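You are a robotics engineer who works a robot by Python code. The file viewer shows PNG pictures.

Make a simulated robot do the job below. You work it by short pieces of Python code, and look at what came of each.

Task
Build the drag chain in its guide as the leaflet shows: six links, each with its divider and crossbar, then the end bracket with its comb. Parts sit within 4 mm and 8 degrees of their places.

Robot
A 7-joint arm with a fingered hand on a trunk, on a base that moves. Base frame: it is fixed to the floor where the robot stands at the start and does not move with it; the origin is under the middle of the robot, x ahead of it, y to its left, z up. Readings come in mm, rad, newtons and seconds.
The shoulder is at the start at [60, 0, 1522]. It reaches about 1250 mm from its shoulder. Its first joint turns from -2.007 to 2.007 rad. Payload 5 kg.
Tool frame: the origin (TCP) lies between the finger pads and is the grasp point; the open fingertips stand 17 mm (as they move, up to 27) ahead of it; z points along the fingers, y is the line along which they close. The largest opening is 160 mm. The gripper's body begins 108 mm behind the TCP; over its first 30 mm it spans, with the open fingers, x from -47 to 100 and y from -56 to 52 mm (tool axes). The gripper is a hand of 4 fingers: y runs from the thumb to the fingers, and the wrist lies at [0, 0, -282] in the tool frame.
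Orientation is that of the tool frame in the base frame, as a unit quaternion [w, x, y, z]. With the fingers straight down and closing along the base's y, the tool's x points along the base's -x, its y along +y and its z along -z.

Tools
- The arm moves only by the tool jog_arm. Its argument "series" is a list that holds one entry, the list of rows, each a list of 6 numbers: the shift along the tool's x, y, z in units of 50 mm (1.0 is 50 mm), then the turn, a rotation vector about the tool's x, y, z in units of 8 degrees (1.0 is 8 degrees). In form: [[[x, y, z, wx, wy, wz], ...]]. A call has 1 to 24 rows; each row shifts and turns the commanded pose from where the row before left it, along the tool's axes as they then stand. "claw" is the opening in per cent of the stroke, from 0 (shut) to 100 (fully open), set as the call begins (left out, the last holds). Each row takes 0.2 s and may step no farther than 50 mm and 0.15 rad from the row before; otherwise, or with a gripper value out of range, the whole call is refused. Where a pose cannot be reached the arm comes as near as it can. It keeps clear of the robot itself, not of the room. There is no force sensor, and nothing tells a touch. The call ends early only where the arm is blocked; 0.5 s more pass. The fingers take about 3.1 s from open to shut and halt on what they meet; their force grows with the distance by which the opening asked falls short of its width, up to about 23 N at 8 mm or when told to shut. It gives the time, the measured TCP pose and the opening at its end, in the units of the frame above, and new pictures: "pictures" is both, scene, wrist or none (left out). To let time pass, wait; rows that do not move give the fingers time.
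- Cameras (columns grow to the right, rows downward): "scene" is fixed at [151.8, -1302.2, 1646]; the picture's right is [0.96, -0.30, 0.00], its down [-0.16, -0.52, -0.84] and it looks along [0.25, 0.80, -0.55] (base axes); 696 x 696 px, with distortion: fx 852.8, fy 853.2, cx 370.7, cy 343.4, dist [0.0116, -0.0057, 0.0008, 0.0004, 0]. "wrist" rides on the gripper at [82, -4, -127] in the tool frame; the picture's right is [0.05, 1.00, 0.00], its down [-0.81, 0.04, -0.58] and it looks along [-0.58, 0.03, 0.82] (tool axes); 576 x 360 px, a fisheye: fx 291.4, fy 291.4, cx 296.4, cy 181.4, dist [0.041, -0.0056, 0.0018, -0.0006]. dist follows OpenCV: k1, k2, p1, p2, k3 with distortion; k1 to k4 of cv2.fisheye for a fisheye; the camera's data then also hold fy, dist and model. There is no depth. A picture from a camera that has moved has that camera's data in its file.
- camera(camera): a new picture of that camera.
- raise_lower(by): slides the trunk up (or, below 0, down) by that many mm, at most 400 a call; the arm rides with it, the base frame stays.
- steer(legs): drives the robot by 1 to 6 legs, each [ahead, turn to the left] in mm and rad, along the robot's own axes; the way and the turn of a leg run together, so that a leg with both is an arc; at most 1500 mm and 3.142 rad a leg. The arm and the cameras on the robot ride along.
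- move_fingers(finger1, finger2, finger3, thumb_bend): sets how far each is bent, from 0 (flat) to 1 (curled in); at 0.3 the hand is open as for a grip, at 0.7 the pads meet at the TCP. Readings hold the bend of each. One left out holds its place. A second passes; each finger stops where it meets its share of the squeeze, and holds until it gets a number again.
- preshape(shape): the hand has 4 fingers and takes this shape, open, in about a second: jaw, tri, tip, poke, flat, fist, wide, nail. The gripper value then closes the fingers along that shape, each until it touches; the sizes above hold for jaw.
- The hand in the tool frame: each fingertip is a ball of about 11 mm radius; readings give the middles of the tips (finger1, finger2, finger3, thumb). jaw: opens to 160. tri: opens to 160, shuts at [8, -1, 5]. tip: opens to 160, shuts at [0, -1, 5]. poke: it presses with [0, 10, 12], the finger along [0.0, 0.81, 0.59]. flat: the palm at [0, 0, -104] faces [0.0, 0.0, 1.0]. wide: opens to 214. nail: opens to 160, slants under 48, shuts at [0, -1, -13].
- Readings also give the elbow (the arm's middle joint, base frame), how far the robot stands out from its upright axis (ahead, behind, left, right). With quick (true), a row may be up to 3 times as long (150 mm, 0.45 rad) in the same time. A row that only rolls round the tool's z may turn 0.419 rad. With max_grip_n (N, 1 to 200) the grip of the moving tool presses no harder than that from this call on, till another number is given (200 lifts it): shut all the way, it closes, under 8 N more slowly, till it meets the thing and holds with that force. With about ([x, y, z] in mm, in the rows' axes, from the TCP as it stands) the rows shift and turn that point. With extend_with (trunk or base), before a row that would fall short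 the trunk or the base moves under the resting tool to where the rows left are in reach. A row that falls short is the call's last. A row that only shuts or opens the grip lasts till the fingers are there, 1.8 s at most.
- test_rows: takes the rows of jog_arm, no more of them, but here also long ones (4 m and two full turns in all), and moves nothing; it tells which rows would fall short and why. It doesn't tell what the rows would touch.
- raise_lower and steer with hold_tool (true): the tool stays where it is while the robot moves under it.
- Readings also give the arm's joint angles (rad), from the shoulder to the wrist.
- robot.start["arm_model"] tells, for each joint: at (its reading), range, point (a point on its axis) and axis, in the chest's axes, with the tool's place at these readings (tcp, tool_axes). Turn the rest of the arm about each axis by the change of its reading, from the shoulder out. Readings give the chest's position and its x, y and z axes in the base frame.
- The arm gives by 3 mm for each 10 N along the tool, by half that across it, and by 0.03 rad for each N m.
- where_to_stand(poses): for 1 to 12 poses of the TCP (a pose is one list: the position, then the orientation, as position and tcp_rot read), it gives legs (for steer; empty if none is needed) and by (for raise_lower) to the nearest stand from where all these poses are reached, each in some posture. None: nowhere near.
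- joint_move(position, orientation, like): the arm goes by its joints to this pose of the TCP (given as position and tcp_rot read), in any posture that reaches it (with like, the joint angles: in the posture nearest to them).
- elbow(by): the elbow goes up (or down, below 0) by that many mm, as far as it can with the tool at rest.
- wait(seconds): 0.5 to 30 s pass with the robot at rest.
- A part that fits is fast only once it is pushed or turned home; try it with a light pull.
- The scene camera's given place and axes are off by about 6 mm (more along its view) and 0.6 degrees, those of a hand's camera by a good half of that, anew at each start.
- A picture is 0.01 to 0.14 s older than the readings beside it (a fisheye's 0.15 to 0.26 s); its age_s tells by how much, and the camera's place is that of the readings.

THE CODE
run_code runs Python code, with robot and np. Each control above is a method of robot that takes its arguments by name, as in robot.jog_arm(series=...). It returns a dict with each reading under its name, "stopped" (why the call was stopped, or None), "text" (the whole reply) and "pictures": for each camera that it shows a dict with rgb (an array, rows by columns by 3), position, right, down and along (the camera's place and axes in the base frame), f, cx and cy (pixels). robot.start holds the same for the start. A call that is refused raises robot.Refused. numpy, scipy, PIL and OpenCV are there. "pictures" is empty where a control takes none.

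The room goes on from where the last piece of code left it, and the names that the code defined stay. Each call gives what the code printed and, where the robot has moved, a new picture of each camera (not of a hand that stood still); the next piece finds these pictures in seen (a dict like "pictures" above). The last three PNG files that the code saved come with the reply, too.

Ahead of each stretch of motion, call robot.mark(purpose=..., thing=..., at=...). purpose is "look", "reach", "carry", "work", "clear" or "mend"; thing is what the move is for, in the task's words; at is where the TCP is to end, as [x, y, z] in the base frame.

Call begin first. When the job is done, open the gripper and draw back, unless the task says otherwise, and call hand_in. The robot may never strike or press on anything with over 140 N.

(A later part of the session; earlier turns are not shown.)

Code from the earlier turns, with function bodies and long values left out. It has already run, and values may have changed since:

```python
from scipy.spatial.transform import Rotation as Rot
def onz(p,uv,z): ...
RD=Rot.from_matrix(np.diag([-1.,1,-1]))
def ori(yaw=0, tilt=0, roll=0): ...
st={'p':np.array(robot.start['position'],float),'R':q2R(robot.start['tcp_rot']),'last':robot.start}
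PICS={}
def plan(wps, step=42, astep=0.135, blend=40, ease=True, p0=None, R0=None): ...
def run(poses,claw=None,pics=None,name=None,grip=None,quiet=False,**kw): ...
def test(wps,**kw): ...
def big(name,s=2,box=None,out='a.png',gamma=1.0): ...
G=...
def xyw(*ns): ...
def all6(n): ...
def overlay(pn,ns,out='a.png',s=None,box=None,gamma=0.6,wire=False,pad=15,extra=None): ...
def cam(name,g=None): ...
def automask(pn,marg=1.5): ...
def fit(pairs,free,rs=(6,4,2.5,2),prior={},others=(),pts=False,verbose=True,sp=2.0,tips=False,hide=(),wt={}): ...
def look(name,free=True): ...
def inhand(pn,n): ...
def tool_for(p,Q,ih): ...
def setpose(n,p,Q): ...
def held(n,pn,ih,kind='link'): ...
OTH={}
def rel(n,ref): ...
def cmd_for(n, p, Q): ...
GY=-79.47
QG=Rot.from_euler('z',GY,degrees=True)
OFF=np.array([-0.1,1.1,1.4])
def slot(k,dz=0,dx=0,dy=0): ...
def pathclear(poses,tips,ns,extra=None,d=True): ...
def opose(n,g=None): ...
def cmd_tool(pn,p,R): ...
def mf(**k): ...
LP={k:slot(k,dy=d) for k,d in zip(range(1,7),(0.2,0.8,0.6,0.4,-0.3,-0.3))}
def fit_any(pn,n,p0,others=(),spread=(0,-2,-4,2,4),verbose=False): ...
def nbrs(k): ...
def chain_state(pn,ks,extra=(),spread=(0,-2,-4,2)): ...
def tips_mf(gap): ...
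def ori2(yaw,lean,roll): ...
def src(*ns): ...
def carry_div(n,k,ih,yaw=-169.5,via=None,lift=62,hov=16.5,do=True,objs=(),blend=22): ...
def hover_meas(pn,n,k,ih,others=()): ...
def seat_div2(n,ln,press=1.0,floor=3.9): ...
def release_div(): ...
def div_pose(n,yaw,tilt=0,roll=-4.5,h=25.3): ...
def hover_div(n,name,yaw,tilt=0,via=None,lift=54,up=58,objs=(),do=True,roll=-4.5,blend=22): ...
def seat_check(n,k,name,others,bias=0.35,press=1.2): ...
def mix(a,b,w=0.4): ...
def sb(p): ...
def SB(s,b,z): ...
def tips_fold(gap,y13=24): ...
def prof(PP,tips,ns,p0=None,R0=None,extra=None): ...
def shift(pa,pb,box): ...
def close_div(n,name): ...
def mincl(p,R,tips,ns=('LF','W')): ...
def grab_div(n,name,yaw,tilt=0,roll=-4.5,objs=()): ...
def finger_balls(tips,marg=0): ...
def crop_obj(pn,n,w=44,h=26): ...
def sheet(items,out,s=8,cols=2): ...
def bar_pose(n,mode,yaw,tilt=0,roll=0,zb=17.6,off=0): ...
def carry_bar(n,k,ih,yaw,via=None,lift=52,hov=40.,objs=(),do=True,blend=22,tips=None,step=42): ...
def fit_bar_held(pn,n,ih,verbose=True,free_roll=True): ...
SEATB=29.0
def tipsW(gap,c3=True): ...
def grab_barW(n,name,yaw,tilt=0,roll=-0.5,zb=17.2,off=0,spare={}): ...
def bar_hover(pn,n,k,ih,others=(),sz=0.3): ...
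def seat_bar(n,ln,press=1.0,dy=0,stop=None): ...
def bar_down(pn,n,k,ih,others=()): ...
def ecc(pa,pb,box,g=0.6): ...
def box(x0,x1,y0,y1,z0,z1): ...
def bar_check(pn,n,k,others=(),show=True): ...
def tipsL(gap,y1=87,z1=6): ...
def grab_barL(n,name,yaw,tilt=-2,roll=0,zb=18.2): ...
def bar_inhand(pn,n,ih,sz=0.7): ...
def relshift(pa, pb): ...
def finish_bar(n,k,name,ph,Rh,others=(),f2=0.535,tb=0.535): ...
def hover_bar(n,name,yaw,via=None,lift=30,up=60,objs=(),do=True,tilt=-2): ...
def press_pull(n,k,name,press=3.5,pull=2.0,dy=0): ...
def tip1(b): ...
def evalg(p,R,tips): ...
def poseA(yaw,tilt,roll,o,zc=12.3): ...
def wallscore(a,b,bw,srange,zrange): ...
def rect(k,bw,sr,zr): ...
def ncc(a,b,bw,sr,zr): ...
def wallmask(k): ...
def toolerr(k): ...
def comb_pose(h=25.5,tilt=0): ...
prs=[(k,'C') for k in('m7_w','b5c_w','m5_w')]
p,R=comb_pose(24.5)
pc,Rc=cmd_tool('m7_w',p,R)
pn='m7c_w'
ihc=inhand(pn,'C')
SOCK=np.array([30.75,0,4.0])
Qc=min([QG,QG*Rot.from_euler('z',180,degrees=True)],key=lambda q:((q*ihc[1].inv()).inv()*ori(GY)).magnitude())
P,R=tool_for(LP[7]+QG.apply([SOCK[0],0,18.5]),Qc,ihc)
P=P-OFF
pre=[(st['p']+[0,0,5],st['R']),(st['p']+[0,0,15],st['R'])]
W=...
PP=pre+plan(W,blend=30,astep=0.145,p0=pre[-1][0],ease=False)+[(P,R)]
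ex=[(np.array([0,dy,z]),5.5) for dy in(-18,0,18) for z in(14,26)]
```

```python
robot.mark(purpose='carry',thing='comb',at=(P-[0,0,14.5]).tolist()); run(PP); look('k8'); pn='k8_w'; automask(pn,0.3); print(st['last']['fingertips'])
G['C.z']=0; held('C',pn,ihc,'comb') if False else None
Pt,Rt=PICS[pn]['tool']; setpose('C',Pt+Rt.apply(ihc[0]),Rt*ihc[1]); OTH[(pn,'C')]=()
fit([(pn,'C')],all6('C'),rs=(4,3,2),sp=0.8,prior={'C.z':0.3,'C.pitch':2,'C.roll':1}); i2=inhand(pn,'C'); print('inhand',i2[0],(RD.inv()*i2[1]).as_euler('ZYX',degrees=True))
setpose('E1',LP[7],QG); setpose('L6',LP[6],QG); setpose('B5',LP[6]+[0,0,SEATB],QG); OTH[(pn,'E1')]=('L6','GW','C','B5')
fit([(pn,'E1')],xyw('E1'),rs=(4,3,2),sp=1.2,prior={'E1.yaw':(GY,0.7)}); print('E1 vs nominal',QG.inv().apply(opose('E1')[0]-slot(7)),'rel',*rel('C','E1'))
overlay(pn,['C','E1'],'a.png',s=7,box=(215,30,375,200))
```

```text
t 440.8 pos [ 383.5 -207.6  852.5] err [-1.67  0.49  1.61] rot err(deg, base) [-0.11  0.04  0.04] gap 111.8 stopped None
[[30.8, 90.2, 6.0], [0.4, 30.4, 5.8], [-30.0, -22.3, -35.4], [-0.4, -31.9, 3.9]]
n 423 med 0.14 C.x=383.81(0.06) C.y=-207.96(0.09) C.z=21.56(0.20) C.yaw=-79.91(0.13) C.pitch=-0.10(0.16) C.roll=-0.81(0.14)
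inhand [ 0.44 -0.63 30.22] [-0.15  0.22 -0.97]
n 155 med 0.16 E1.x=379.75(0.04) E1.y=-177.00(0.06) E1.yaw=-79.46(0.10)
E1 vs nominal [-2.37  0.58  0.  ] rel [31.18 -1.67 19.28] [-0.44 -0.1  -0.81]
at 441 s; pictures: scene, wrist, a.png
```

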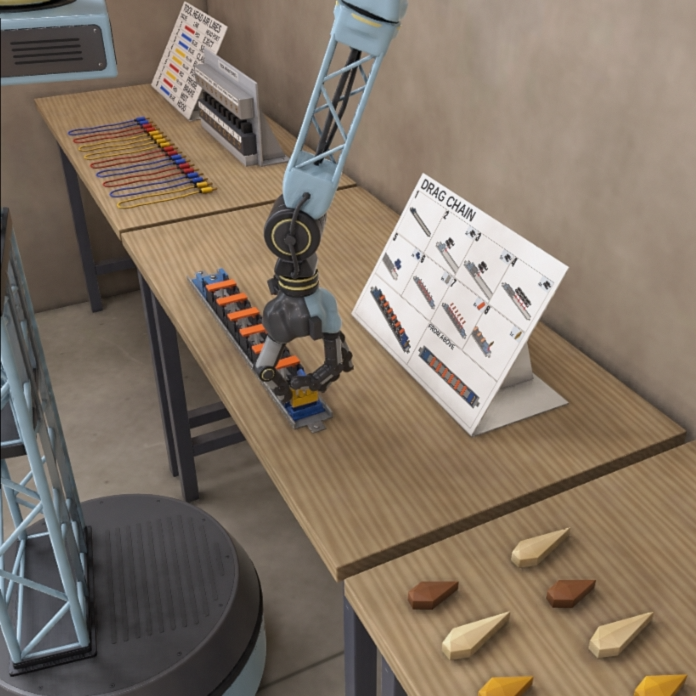

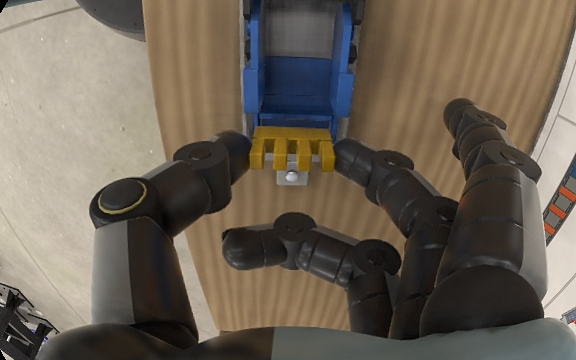

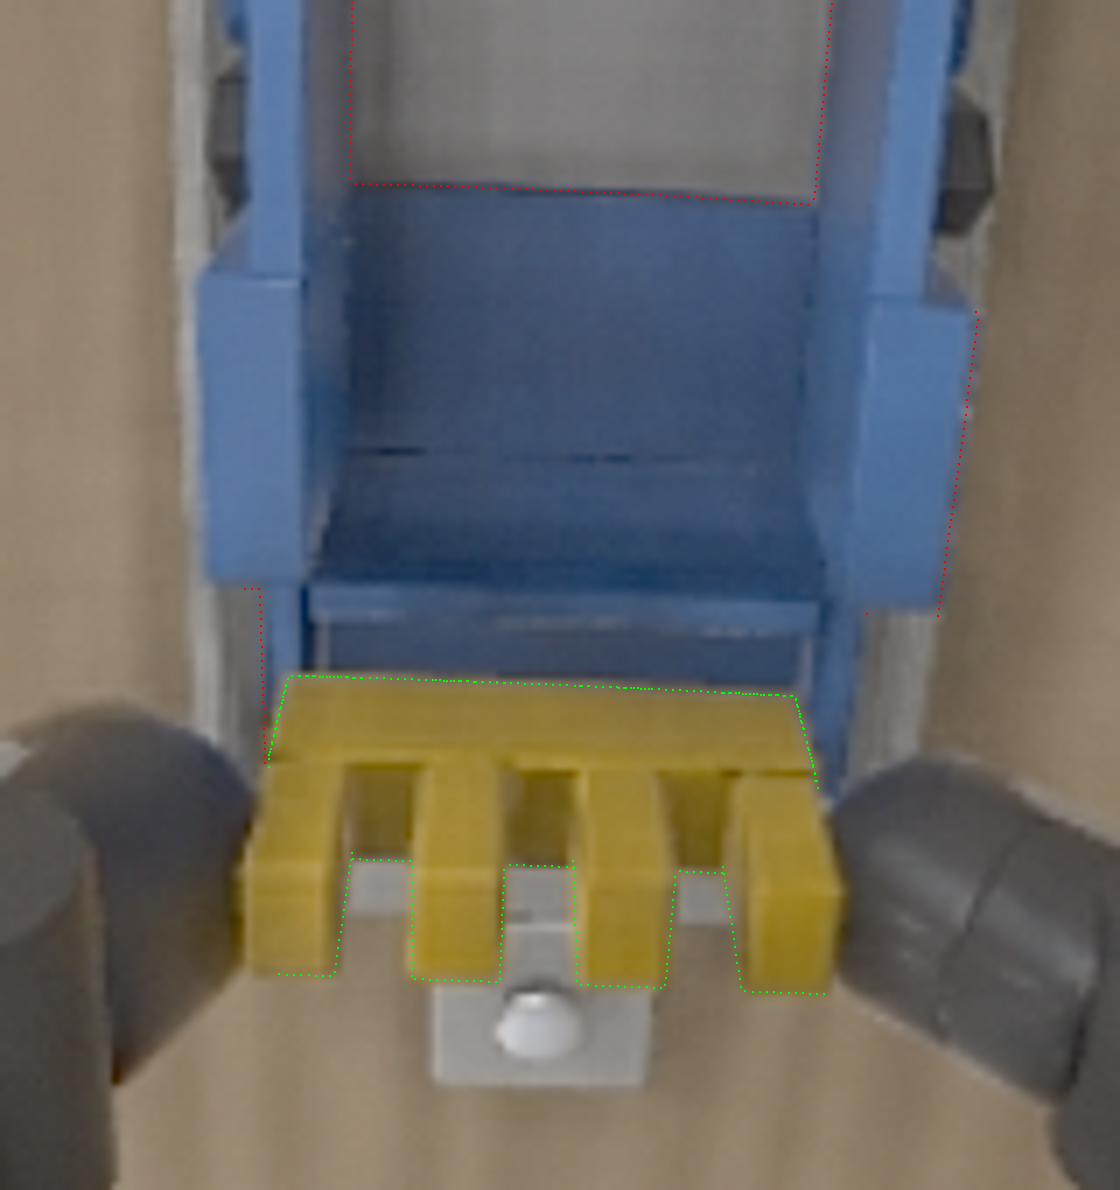

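```python
p0,Q0=opose('E1')
for k,(u,v) in {'fo0':(312,585),'fo1':(820,602),'fi0':(312,616),'fi1':(818,634),'Lo':(274,640),'Li':(301,640),'Ro':(856,660),'Ri':(828,660),'inL':(329,650),'inR':(800,665)}.items():
    print(k,Q0.inv().apply(np.ravel(onz(cam('k8_w'),np.array([[215+u/7-0.5,30+v/7-0.5]]),802.6+(9.5 if k[:2]=='in' else 11.6)))-p0)[:2].round(1),end=' ')
Qt=Q0*Rot.from_euler('x',-0.3,degrees=True)
if (Qt.inv()*opose('C')[1]).magnitude()>1: Qt=Qt*Rot.from_euler('z',180,degrees=True)
ph,Rh=cmd_for('C',p0+Q0.apply([30.9,0,4.4]),Qt); z=st['p'][2]-ph[2]; print('\n',ph-st['p'],z)
robot.mark(purpose='work',thing='comb',at=ph.tolist())
run([(ph+[0,0,d],Rh) for d in [z-2,z-4.5,7,4.5,2,0]]); look('k8b',free=False); pn='k8b_w'; automask(pn,0.3); print(st['last']['fingertips'])
def comb_meas(pn,ih,show=True):
    Pt,Rt=PICS[pn]['tool']; setpose('C',Pt+Rt.apply(ih[0]),Rt*ih[1]); OTH[(pn,'C')]=('E1',)
    fit([(pn,'C')],all6('C'),rs=(4,3,2),sp=0.8,prior={'C.z':1.0,'C.pitch':2,'C.roll':1},verbose=False); i=inhand(pn,'C'); print('inhand',i[0],(RD.inv()*i[1]).as_euler('ZYX',degrees=True))
    setpose('E1',LP[7],QG); OTH[(pn,'E1')]=('L6','GW','C','B5')
    fit([(pn,'E1')],xyw('E1'),rs=(4,3,2),sp=1.2,prior={'E1.yaw':(GY,0.7)},verbose=False); print('E1 vs nominal',QG.inv().apply(opose('E1')[0]-slot(7)),'rel',*rel('C','E1'))
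    if show: overlay(pn,['C','E1'],'a.png',s=7,box=(215,30,375,200))
comb_meas(pn,i2)
```

```text
fo0 [ 21.3 -22.2] fo1 [20.9 22.4] fi0 [ 24.2 -22.2] fi1 [23.9 22.6] Lo [ 26.7 -25.6] Li [ 26.6 -23.2] Ro [26.3 26.3] Ri [26.4 23.8] inL [ 28.5 -21. ] inR [28.  21.6] 
 [  1.35   0.5  -14.87] 14.873032734292451
t 442.8 pos [ 386.1 -207.8  838.2] err [-0.42 -0.21  2.19] rot err(deg, base) [ 0.07  0.06 -0.32] gap 111.8 stopped None
[[30.8, 90.2, 6.0], [0.4, 30.4, 5.8], [-30.0, -22.3, -35.4], [-0.4, -31.9, 3.9]]
inhand [ 1.49 -0.85 28.24] [-0.31  0.36 -1.27]
E1 vs nominal [-1.61  0.85  0.  ] rel [29.95  0.04  7.23] [-0.66  0.28 -0.56]
at 443 s; pictures: scene, wrist, a.png
```

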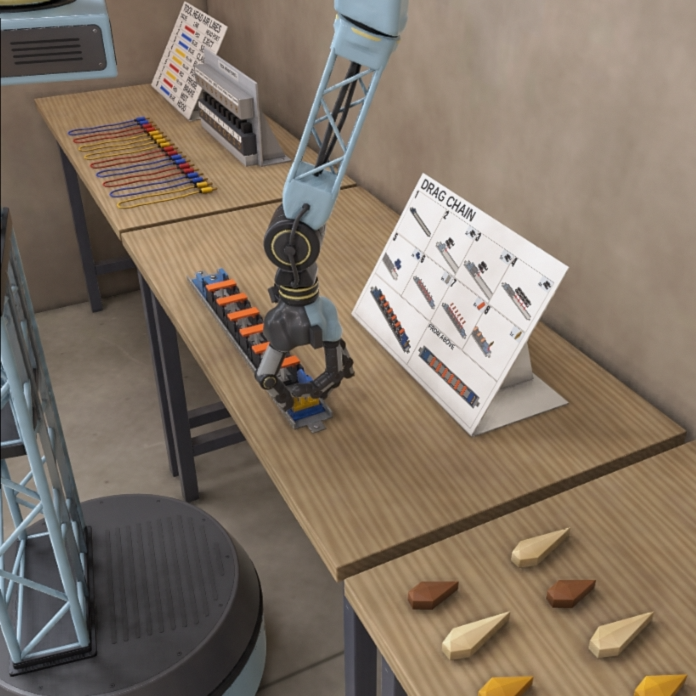

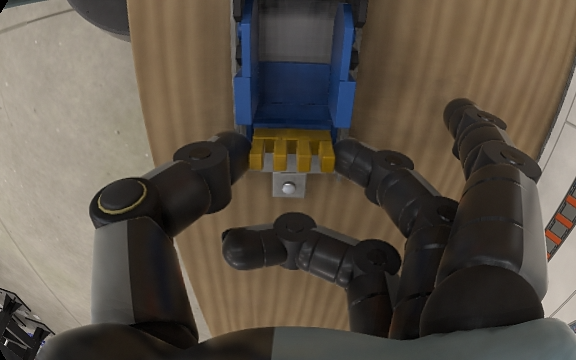

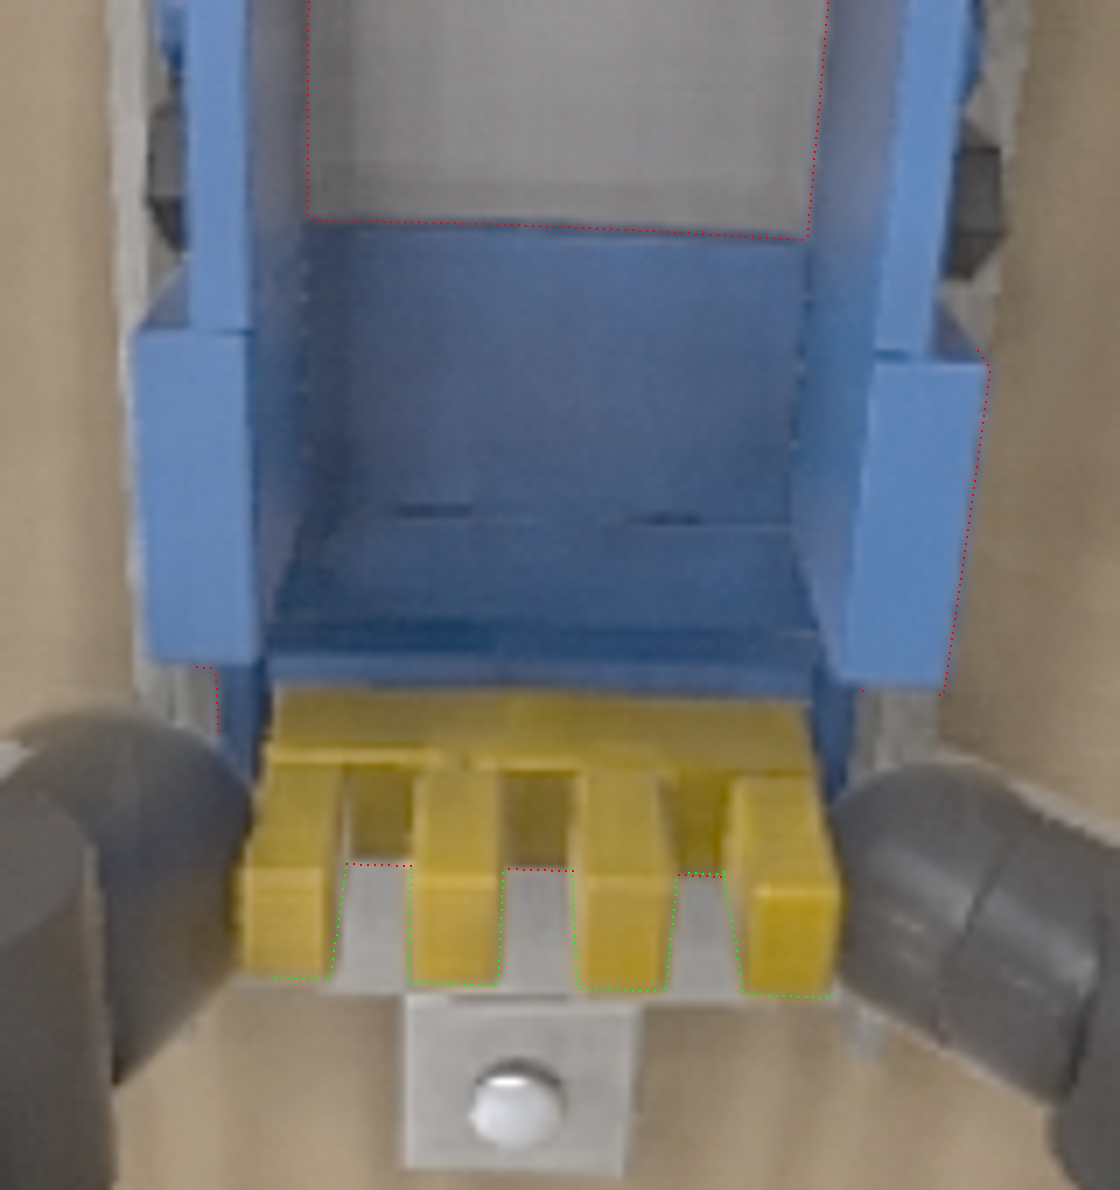

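```python
run([(ph+[0,0,-2],Rh),(ph+[0,0,-4.0],Rh)]); look('k8c',free=False); print(st['last']['position'],st['last']['fingertips'])
run([(ph+[0,0,-1],Rh),(ph+[0,0,2.0],Rh)]); look('k8d',free=False); print(st['last']['position'],st['last']['fingertips'])
sheet([(k,(228,105,362,205)) for k in('k8b_w','k8c_w','k8d_w')],'a.png',s=5.5,cols=2)
```

```text
t 444.1 pos [ 386.  -207.9  836. ] err [-0.52 -0.31  3.99] rot err(deg, base) [ 0.07  0.06 -0.32] gap 112.4 stopped None
[386.6, -207.8, 834.5] [[30.8, 90.2, 6.0], [0.3, 32.9, 6.3], [-30.0, -22.3, -35.4], [0.2, -31.4, 5.5]]
t 445.4 pos [ 387.3 -207.2  838.8] err [0.78 0.39 0.79] rot err(deg, base) [ 0.07  0.06 -0.32] gap 114.2 stopped None
[387.2, -207.2, 838.8] [[30.8, 90.2, 6.0], [0.4, 27.4, 5.9], [-30.0, -22.3, -35.4], [0.2, -36.0, 4.1]]
at 446 s; pictures: scene, wrist, a.png
```

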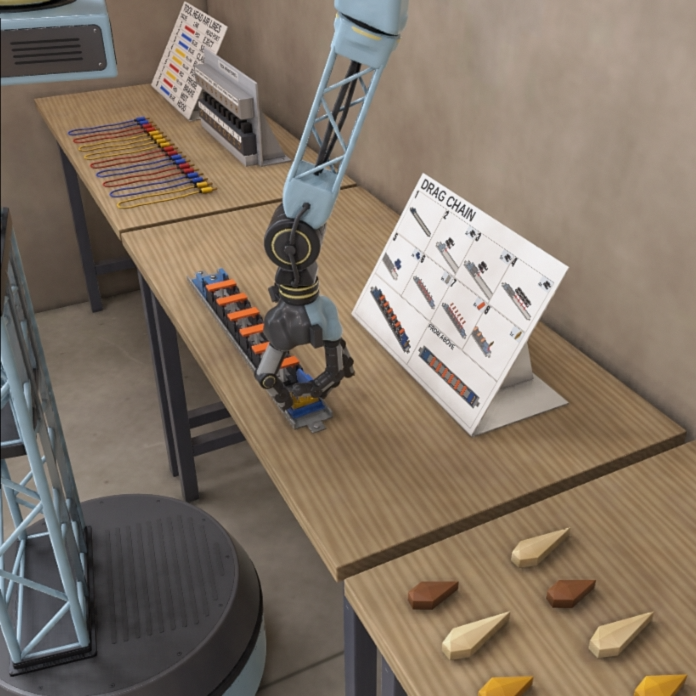

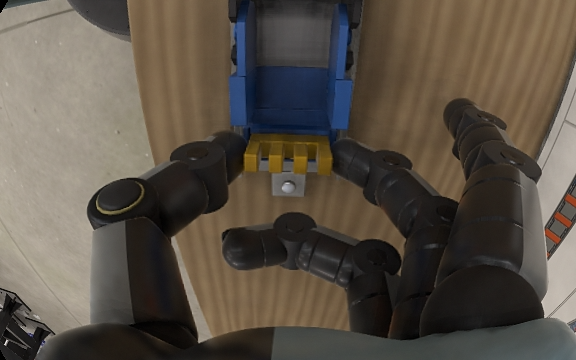

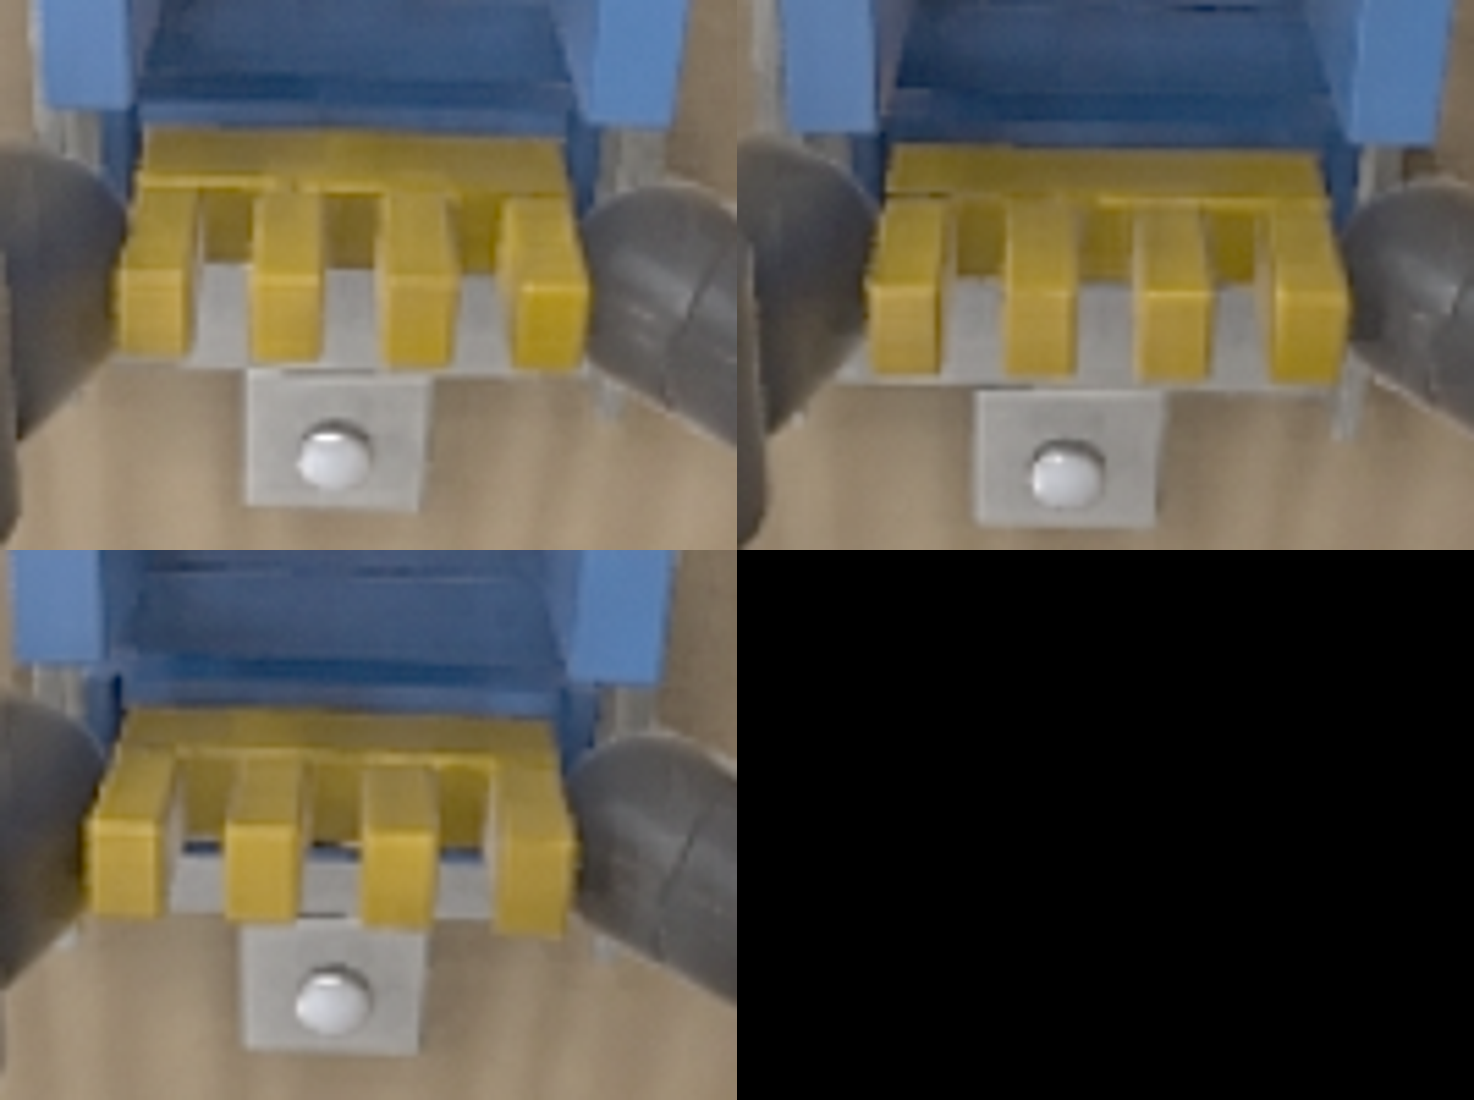

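```python
for pn in('k8c_w','k8d_w'):
    automask(pn,0.3); Pt,Rt=PICS[pn]['tool']; t=np.array(PICS[pn]['tips']); dy=(t[1,1]+t[3,1])/2+0.75
    setpose('C',Pt+Rt.apply(i2[0]+[0,dy,-2]),Rt*i2[1]); setpose('E1',LP[7],QG); OTH[(pn,'C')]=('E1',)
    fit([(pn,'C')],all6('C'),rs=(5,4,3,2),sp=0.8,prior={'C.z':2.0,'C.pitch':4,'C.roll':3},verbose=False); i=inhand(pn,'C'); print(pn,'inhand',i[0],(RD.inv()*i[1]).as_euler('ZYX',degrees=True))
    OTH[(pn,'E1')]=('L6','GW','C','B5')
    if pn=='k8d_w': setpose('E1',LP[7]+QG.apply([0,-1.5,2.5]),QG)
    fit([(pn,'E1')],all6('E1'),rs=(6,4,3,2),sp=1.0,prior={'E1.yaw':(GY,2),'E1.z':3,'E1.pitch':4,'E1.roll':3}); print('E1 vs nominal',QG.inv().apply(opose('E1')[0]-slot(7)),'rel',*rel('C','E1'))
    print('comb vs nominal',QG.inv().apply(opose('C')[0]-slot(7)))
overlay('k8d_w',['C','E1'],'a.png',s=6,box=(215,0,375,200))
big('k8d_s',9,(255,340,365,440),'b.png',0.7)
```

```text
k8c_w inhand [ 1.41  1.29 25.59] [ 1.27 -0.04 -0.28]
n 271 med 0.26 E1.x=378.77(0.08) E1.y=-174.07(0.07) E1.z=20.61(0.30) E1.yaw=-78.99(0.18) E1.pitch=-2.37(0.36) E1.roll=3.38(0.18)
E1 vs nominal [-5.43  0.16 18.33] rel [ 33.8    3.56 -12.11] [ 0.97 -0.1   0.43]
comb vs nominal [28.37  3.72  6.22]
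k8d_w inhand [ 0.03 -2.26 23.35] [ 0.21 -5.65 -0.1 ]
n 272 med 0.11 E1.x=379.82(0.07) E1.y=-179.47(0.05) E1.z=5.52(0.14) E1.yaw=-78.96(0.11) E1.pitch=-5.32(0.21) E1.roll=1.45(0.16)
E1 vs nominal [0.07 0.2  3.24] rel [29.12 -0.38  9.74] [-0.16 -5.74  0.62]
comb vs nominal [29.18 -0.19 12.99]
at 446 s; pictures: a.png, b.png
```

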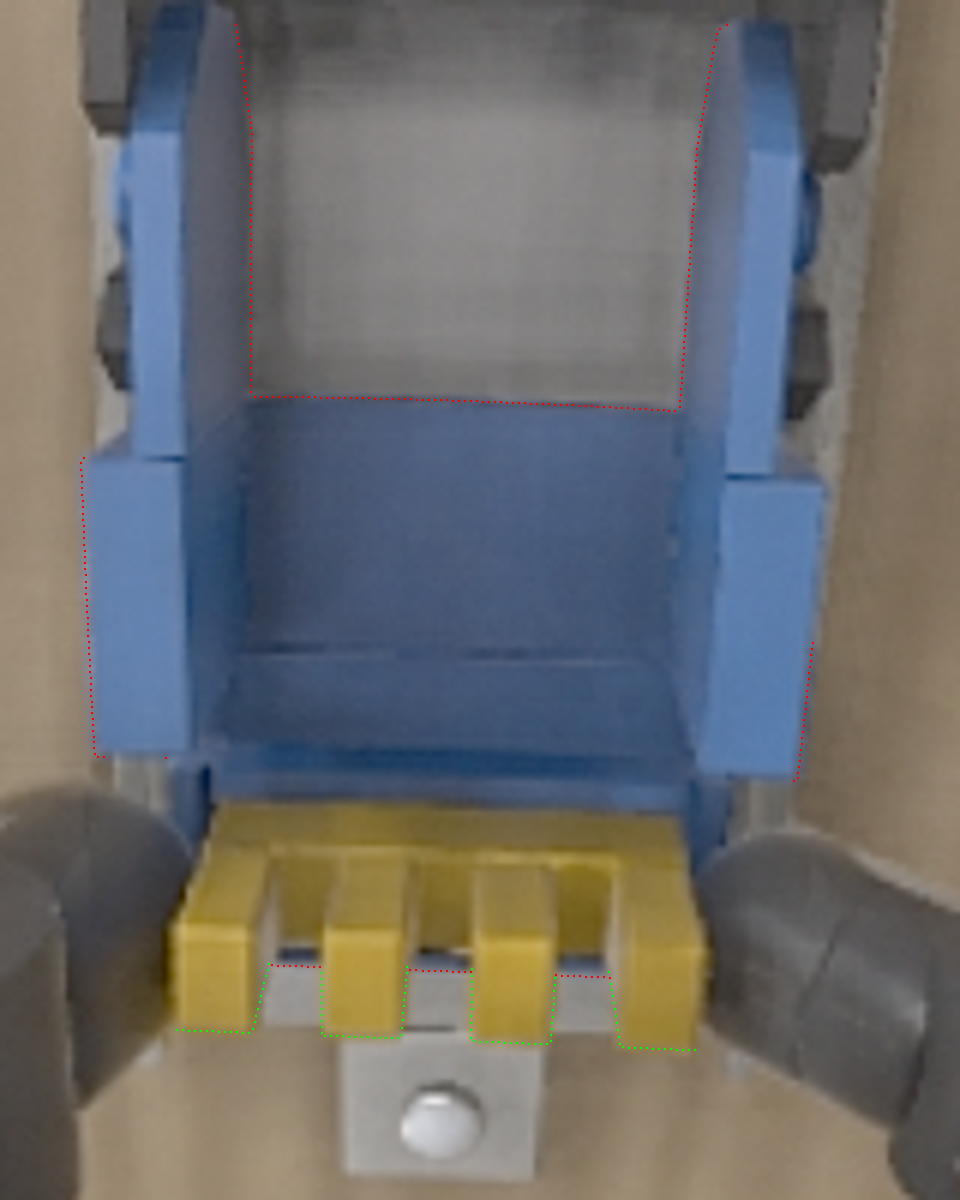

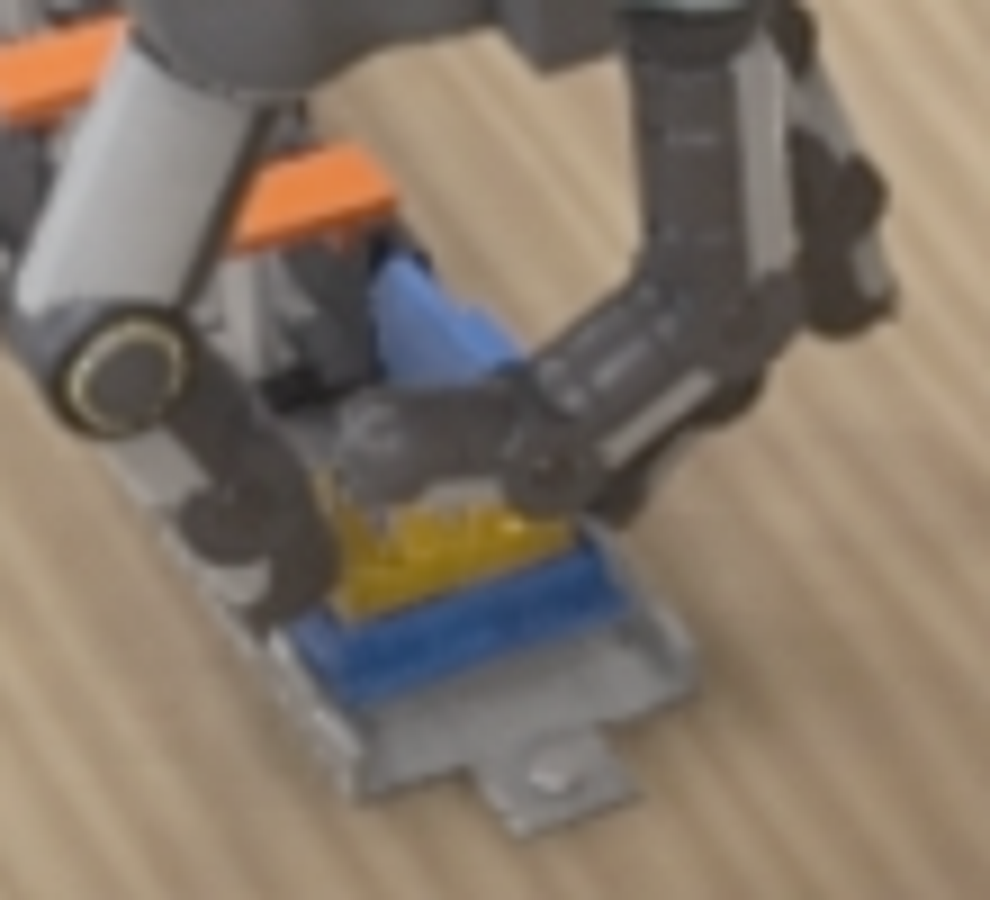

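```python
ax=QG.apply([1,0,0])
run([(ph+[0,0,0]+0.9*ax,Rh),(ph+[0,0,-1.8]+1.8*ax,Rh),(ph+[0,0,-3.0]+2.2*ax,Rh)]); look('k8e',free=False); pn='k8e_w'; automask(pn,0.3); print(st['last']['fingertips'])
setpose('C',slot(7)+QG.apply([30,0,4.5]),opose('C')[1]); setpose('E1',slot(7)+QG.apply([-1,0,0]),QG); OTH[(pn,'E1')]=('L6','GW','C','B5')
fit([(pn,'E1')],all6('E1'),rs=(5,4,3,2),sp=1.0,prior={'E1.yaw':(GY,2),'E1.z':1.5,'E1.pitch':3,'E1.roll':3}); print('E1 vs nominal',QG.inv().apply(opose('E1')[0]-slot(7)))
overlay(pn,['E1'],'a.png',s=6,box=(215,0,375,200))
```

```text
t 446.9 pos [ 386.  -210.   834.9] err [-0.92 -0.25  1.89] rot err(deg, base) [ 0.07  0.06 -0.32] gap 114.2 stopped None
[[30.8, 90.2, 6.0], [0.4, 27.4, 5.9], [-30.0, -22.3, -35.4], [0.2, -36.0, 4.1]]
n 208 med 0.15 E1.x=379.36(0.09) E1.y=-179.78(0.10) E1.z=4.28(0.40) E1.yaw=-79.11(0.13) E1.pitch=-0.99(0.33) E1.roll=1.22(0.28)
E1 vs nominal [ 0.29 -0.31  2.  ]
at 447 s; pictures: scene, wrist, a.png
```

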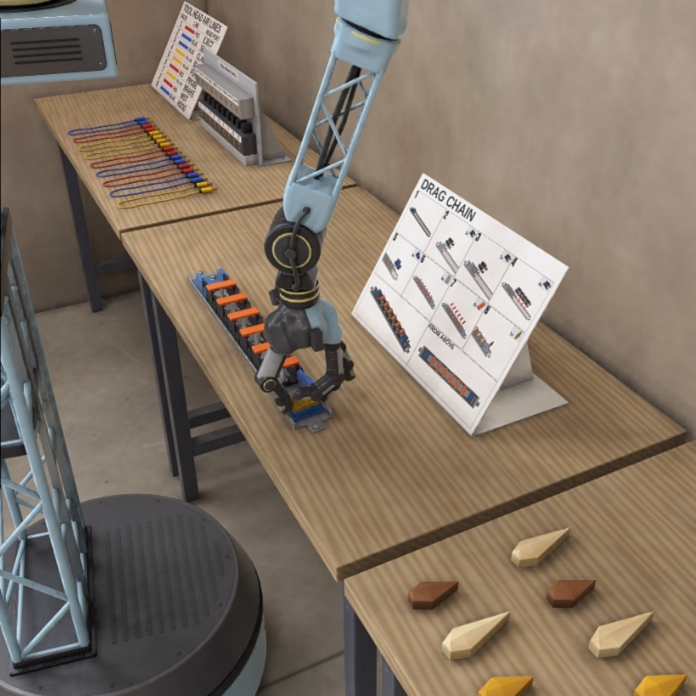

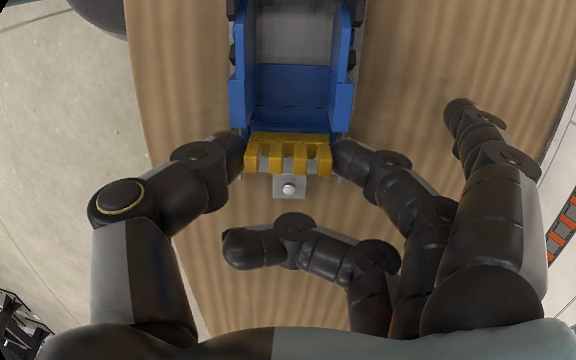

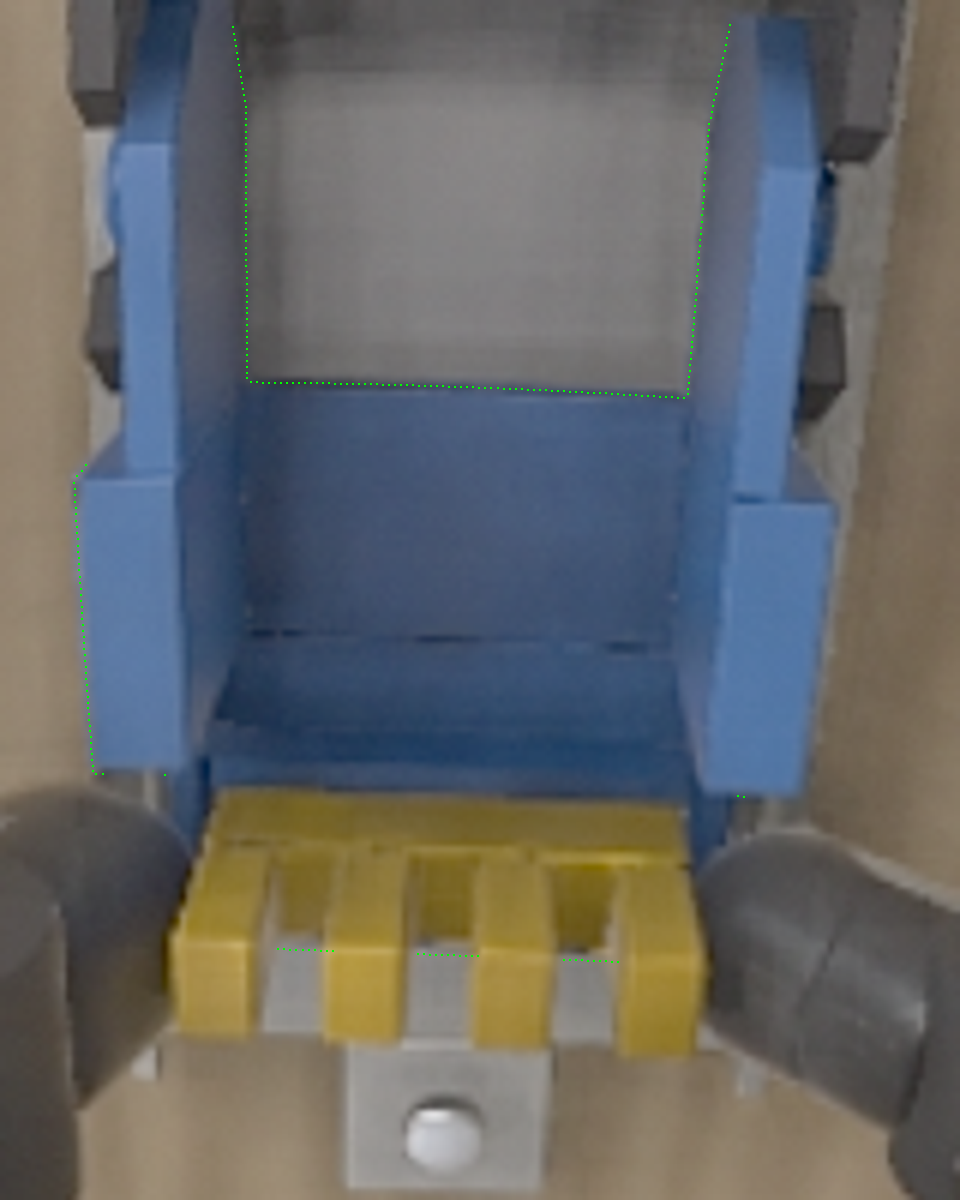

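```python
run([(ph+[0,0,-4.0]+2.2*ax,Rh)],quiet=True)
pend=st['p']+[0,0,150]-55*ax
robot.mark(purpose='clear',thing='comb',at=pend.tolist())
mf(finger2=0.555,thumb_bend=0.54); look('k8f',free=False); pn='k8f_w'; automask(pn,0.5); print(st['last']['fingertips'])
setpose('E1',slot(7),QG); setpose('C',slot(7)+QG.apply([30.7,0,4.2]),QG); OTH[(pn,'E1')]=('L6','GW','C','B5'); OTH[(pn,'C')]=('E1',)
fit([(pn,'E1')],xyw('E1'),rs=(5,4,3,2),sp=1.0,prior={'E1.yaw':(GY,2)}); print('E1 vs nominal',QG.inv().apply(opose('E1')[0]-slot(7)))
fit([(pn,'C')],xyw('C'),rs=(5,4,3,2),sp=0.8); print(rel('C','E1'))
overlay(pn,['E1','C'],'a.png',s=6,box=(215,0,375,200))
```

```text
bend [0.3, 0.55, 0.92, 0.54] tips [[30.8, 90.2, 6.0], [-0.5, 40.7, 7.5], [-30.0, -22.3, -35.4], [0.5, -47.0, 3.4]] t 449.0
[[30.8, 90.2, 6.0], [-0.5, 40.7, 7.5], [-30.0, -22.3, -35.4], [-0.4, -45.2, 4.5]]
n 245 med 0.19 E1.x=377.89(0.03) E1.y=-179.50(0.04) E1.yaw=-79.80(0.06)
E1 vs nominal [-0.26 -1.71  0.  ]
n 212 med 0.24 C.x=383.43(0.04) C.y=-210.18(0.05) C.yaw=-80.10(0.20)
(array([31.18, -0.16,  4.2 ]), array([-0.63,  0.  ,  0.  ]))
at 450 s; pictures: scene, wrist, a.png
```

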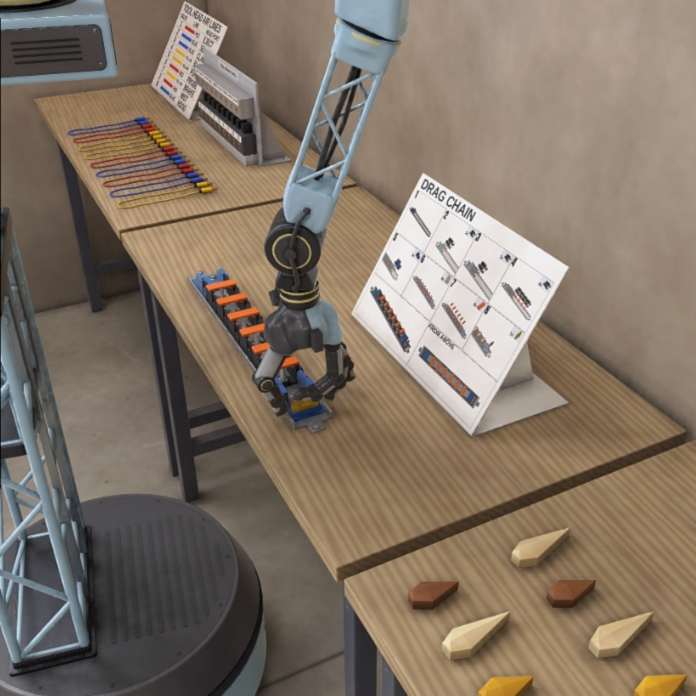

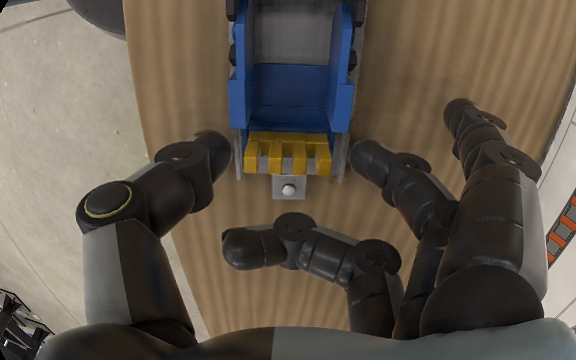

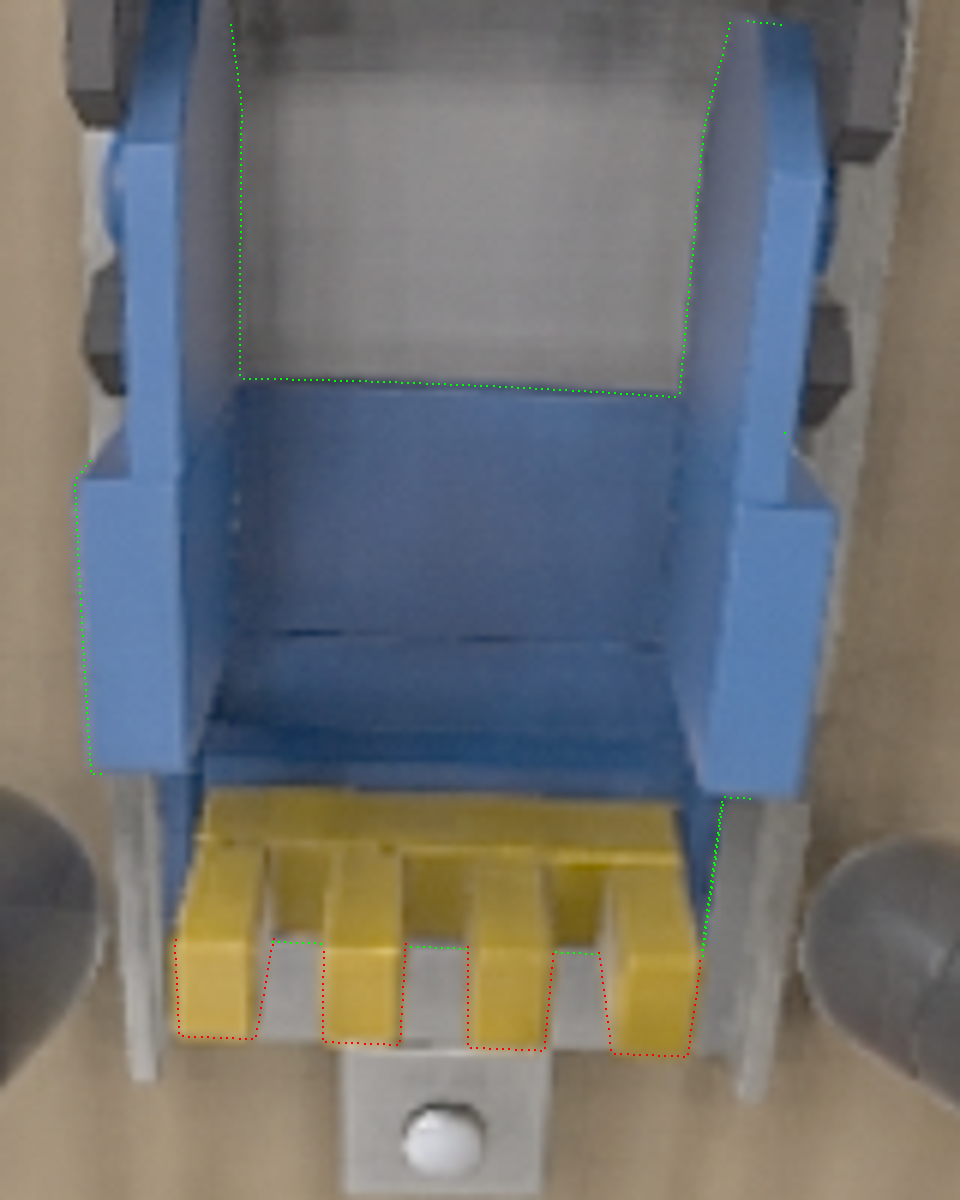

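```python
pend=slot(2)+[0,0,185]+20*ax
PP=plan([(st['p']+[0,0,75],st['R']),(pend,ori(GY,0,0))],blend=30); print(len(PP),[round(q[0][2]) for q in PP])
mn=pathclear(PP,st['last']['fingertips'],['LF','C','E1','B5'])
robot.mark(purpose='clear',thing='comb',at=pend.tolist())
k=next(i for i,q in enumerate(PP) if q[0][2]>885)+1
if min(mn.values())>3:
    run(PP[:k],quiet=True); run(PP[k:],claw=100); r=robot.wait(seconds=3); st['last']=r; look('fin'); print(st['last']['text'])
    big('fin_w',5,(200,0,390,330),'a.png',0.7); big('fin_s',7,(180,255,345,440),'b.png',0.8)
```

```text
11 [854, 893, 915, 925, 935, 945, 954, 964, 974, 983, 988]
LF 110 (at [ 387. -210.  837.], ball [31. 90.  6.]); C 7 (at [ 387. -210.  837.], ball [ -0. -45.   4.]); E1 11 (at [ 387. -210.  837.], ball [ -0. -45.   4.]); B5 68 (at [ 375. -148.  923.], ball [-0. 41.  8.])
t 452.6 pos [326.2 106.2 988.8] err [-0.42  0.52  1.2 ] rot err(deg, base) [ 0.01 -0.16 -0.07] gap 159.8 stopped None
time: 456.1
position: [326.4, 106.1, 988.8]
tcp_rot: [-0.001, 0.638, 0.77, 0.002]
finger_gap: 159.8
shape: tip
bend: [0.01, 0.3, 0.01, 0.3]
fingertips: [[30.4, 124.7, -15.3], [-0.1, 91.0, 6.3], [-29.9, 124.4, -15.3], [0.0, -93.4, 3.6]]
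joint angles: [-0.105, 1.159, 0.223, 2.512, 0.393, -0.555, -0.328]
elbow: [528.4, 58.6, 1680.9]
trunk travel left (down, up): [-877.0, 113.0]
robot x, y, heading: [-3.2, 0.3, 0.002]
stands out: [619.0, 310.0, 350.0, 350.0]
chest position: [-0.7, 0.8, 1521.9]
chest axes: [[1.0, 0.0, -0.0001], [0.0, 1.0, -0.0001], [0.0001, 0.0001, 1.0]]
at 456 s; pictures: scene, wrist, a.png, b.png
```

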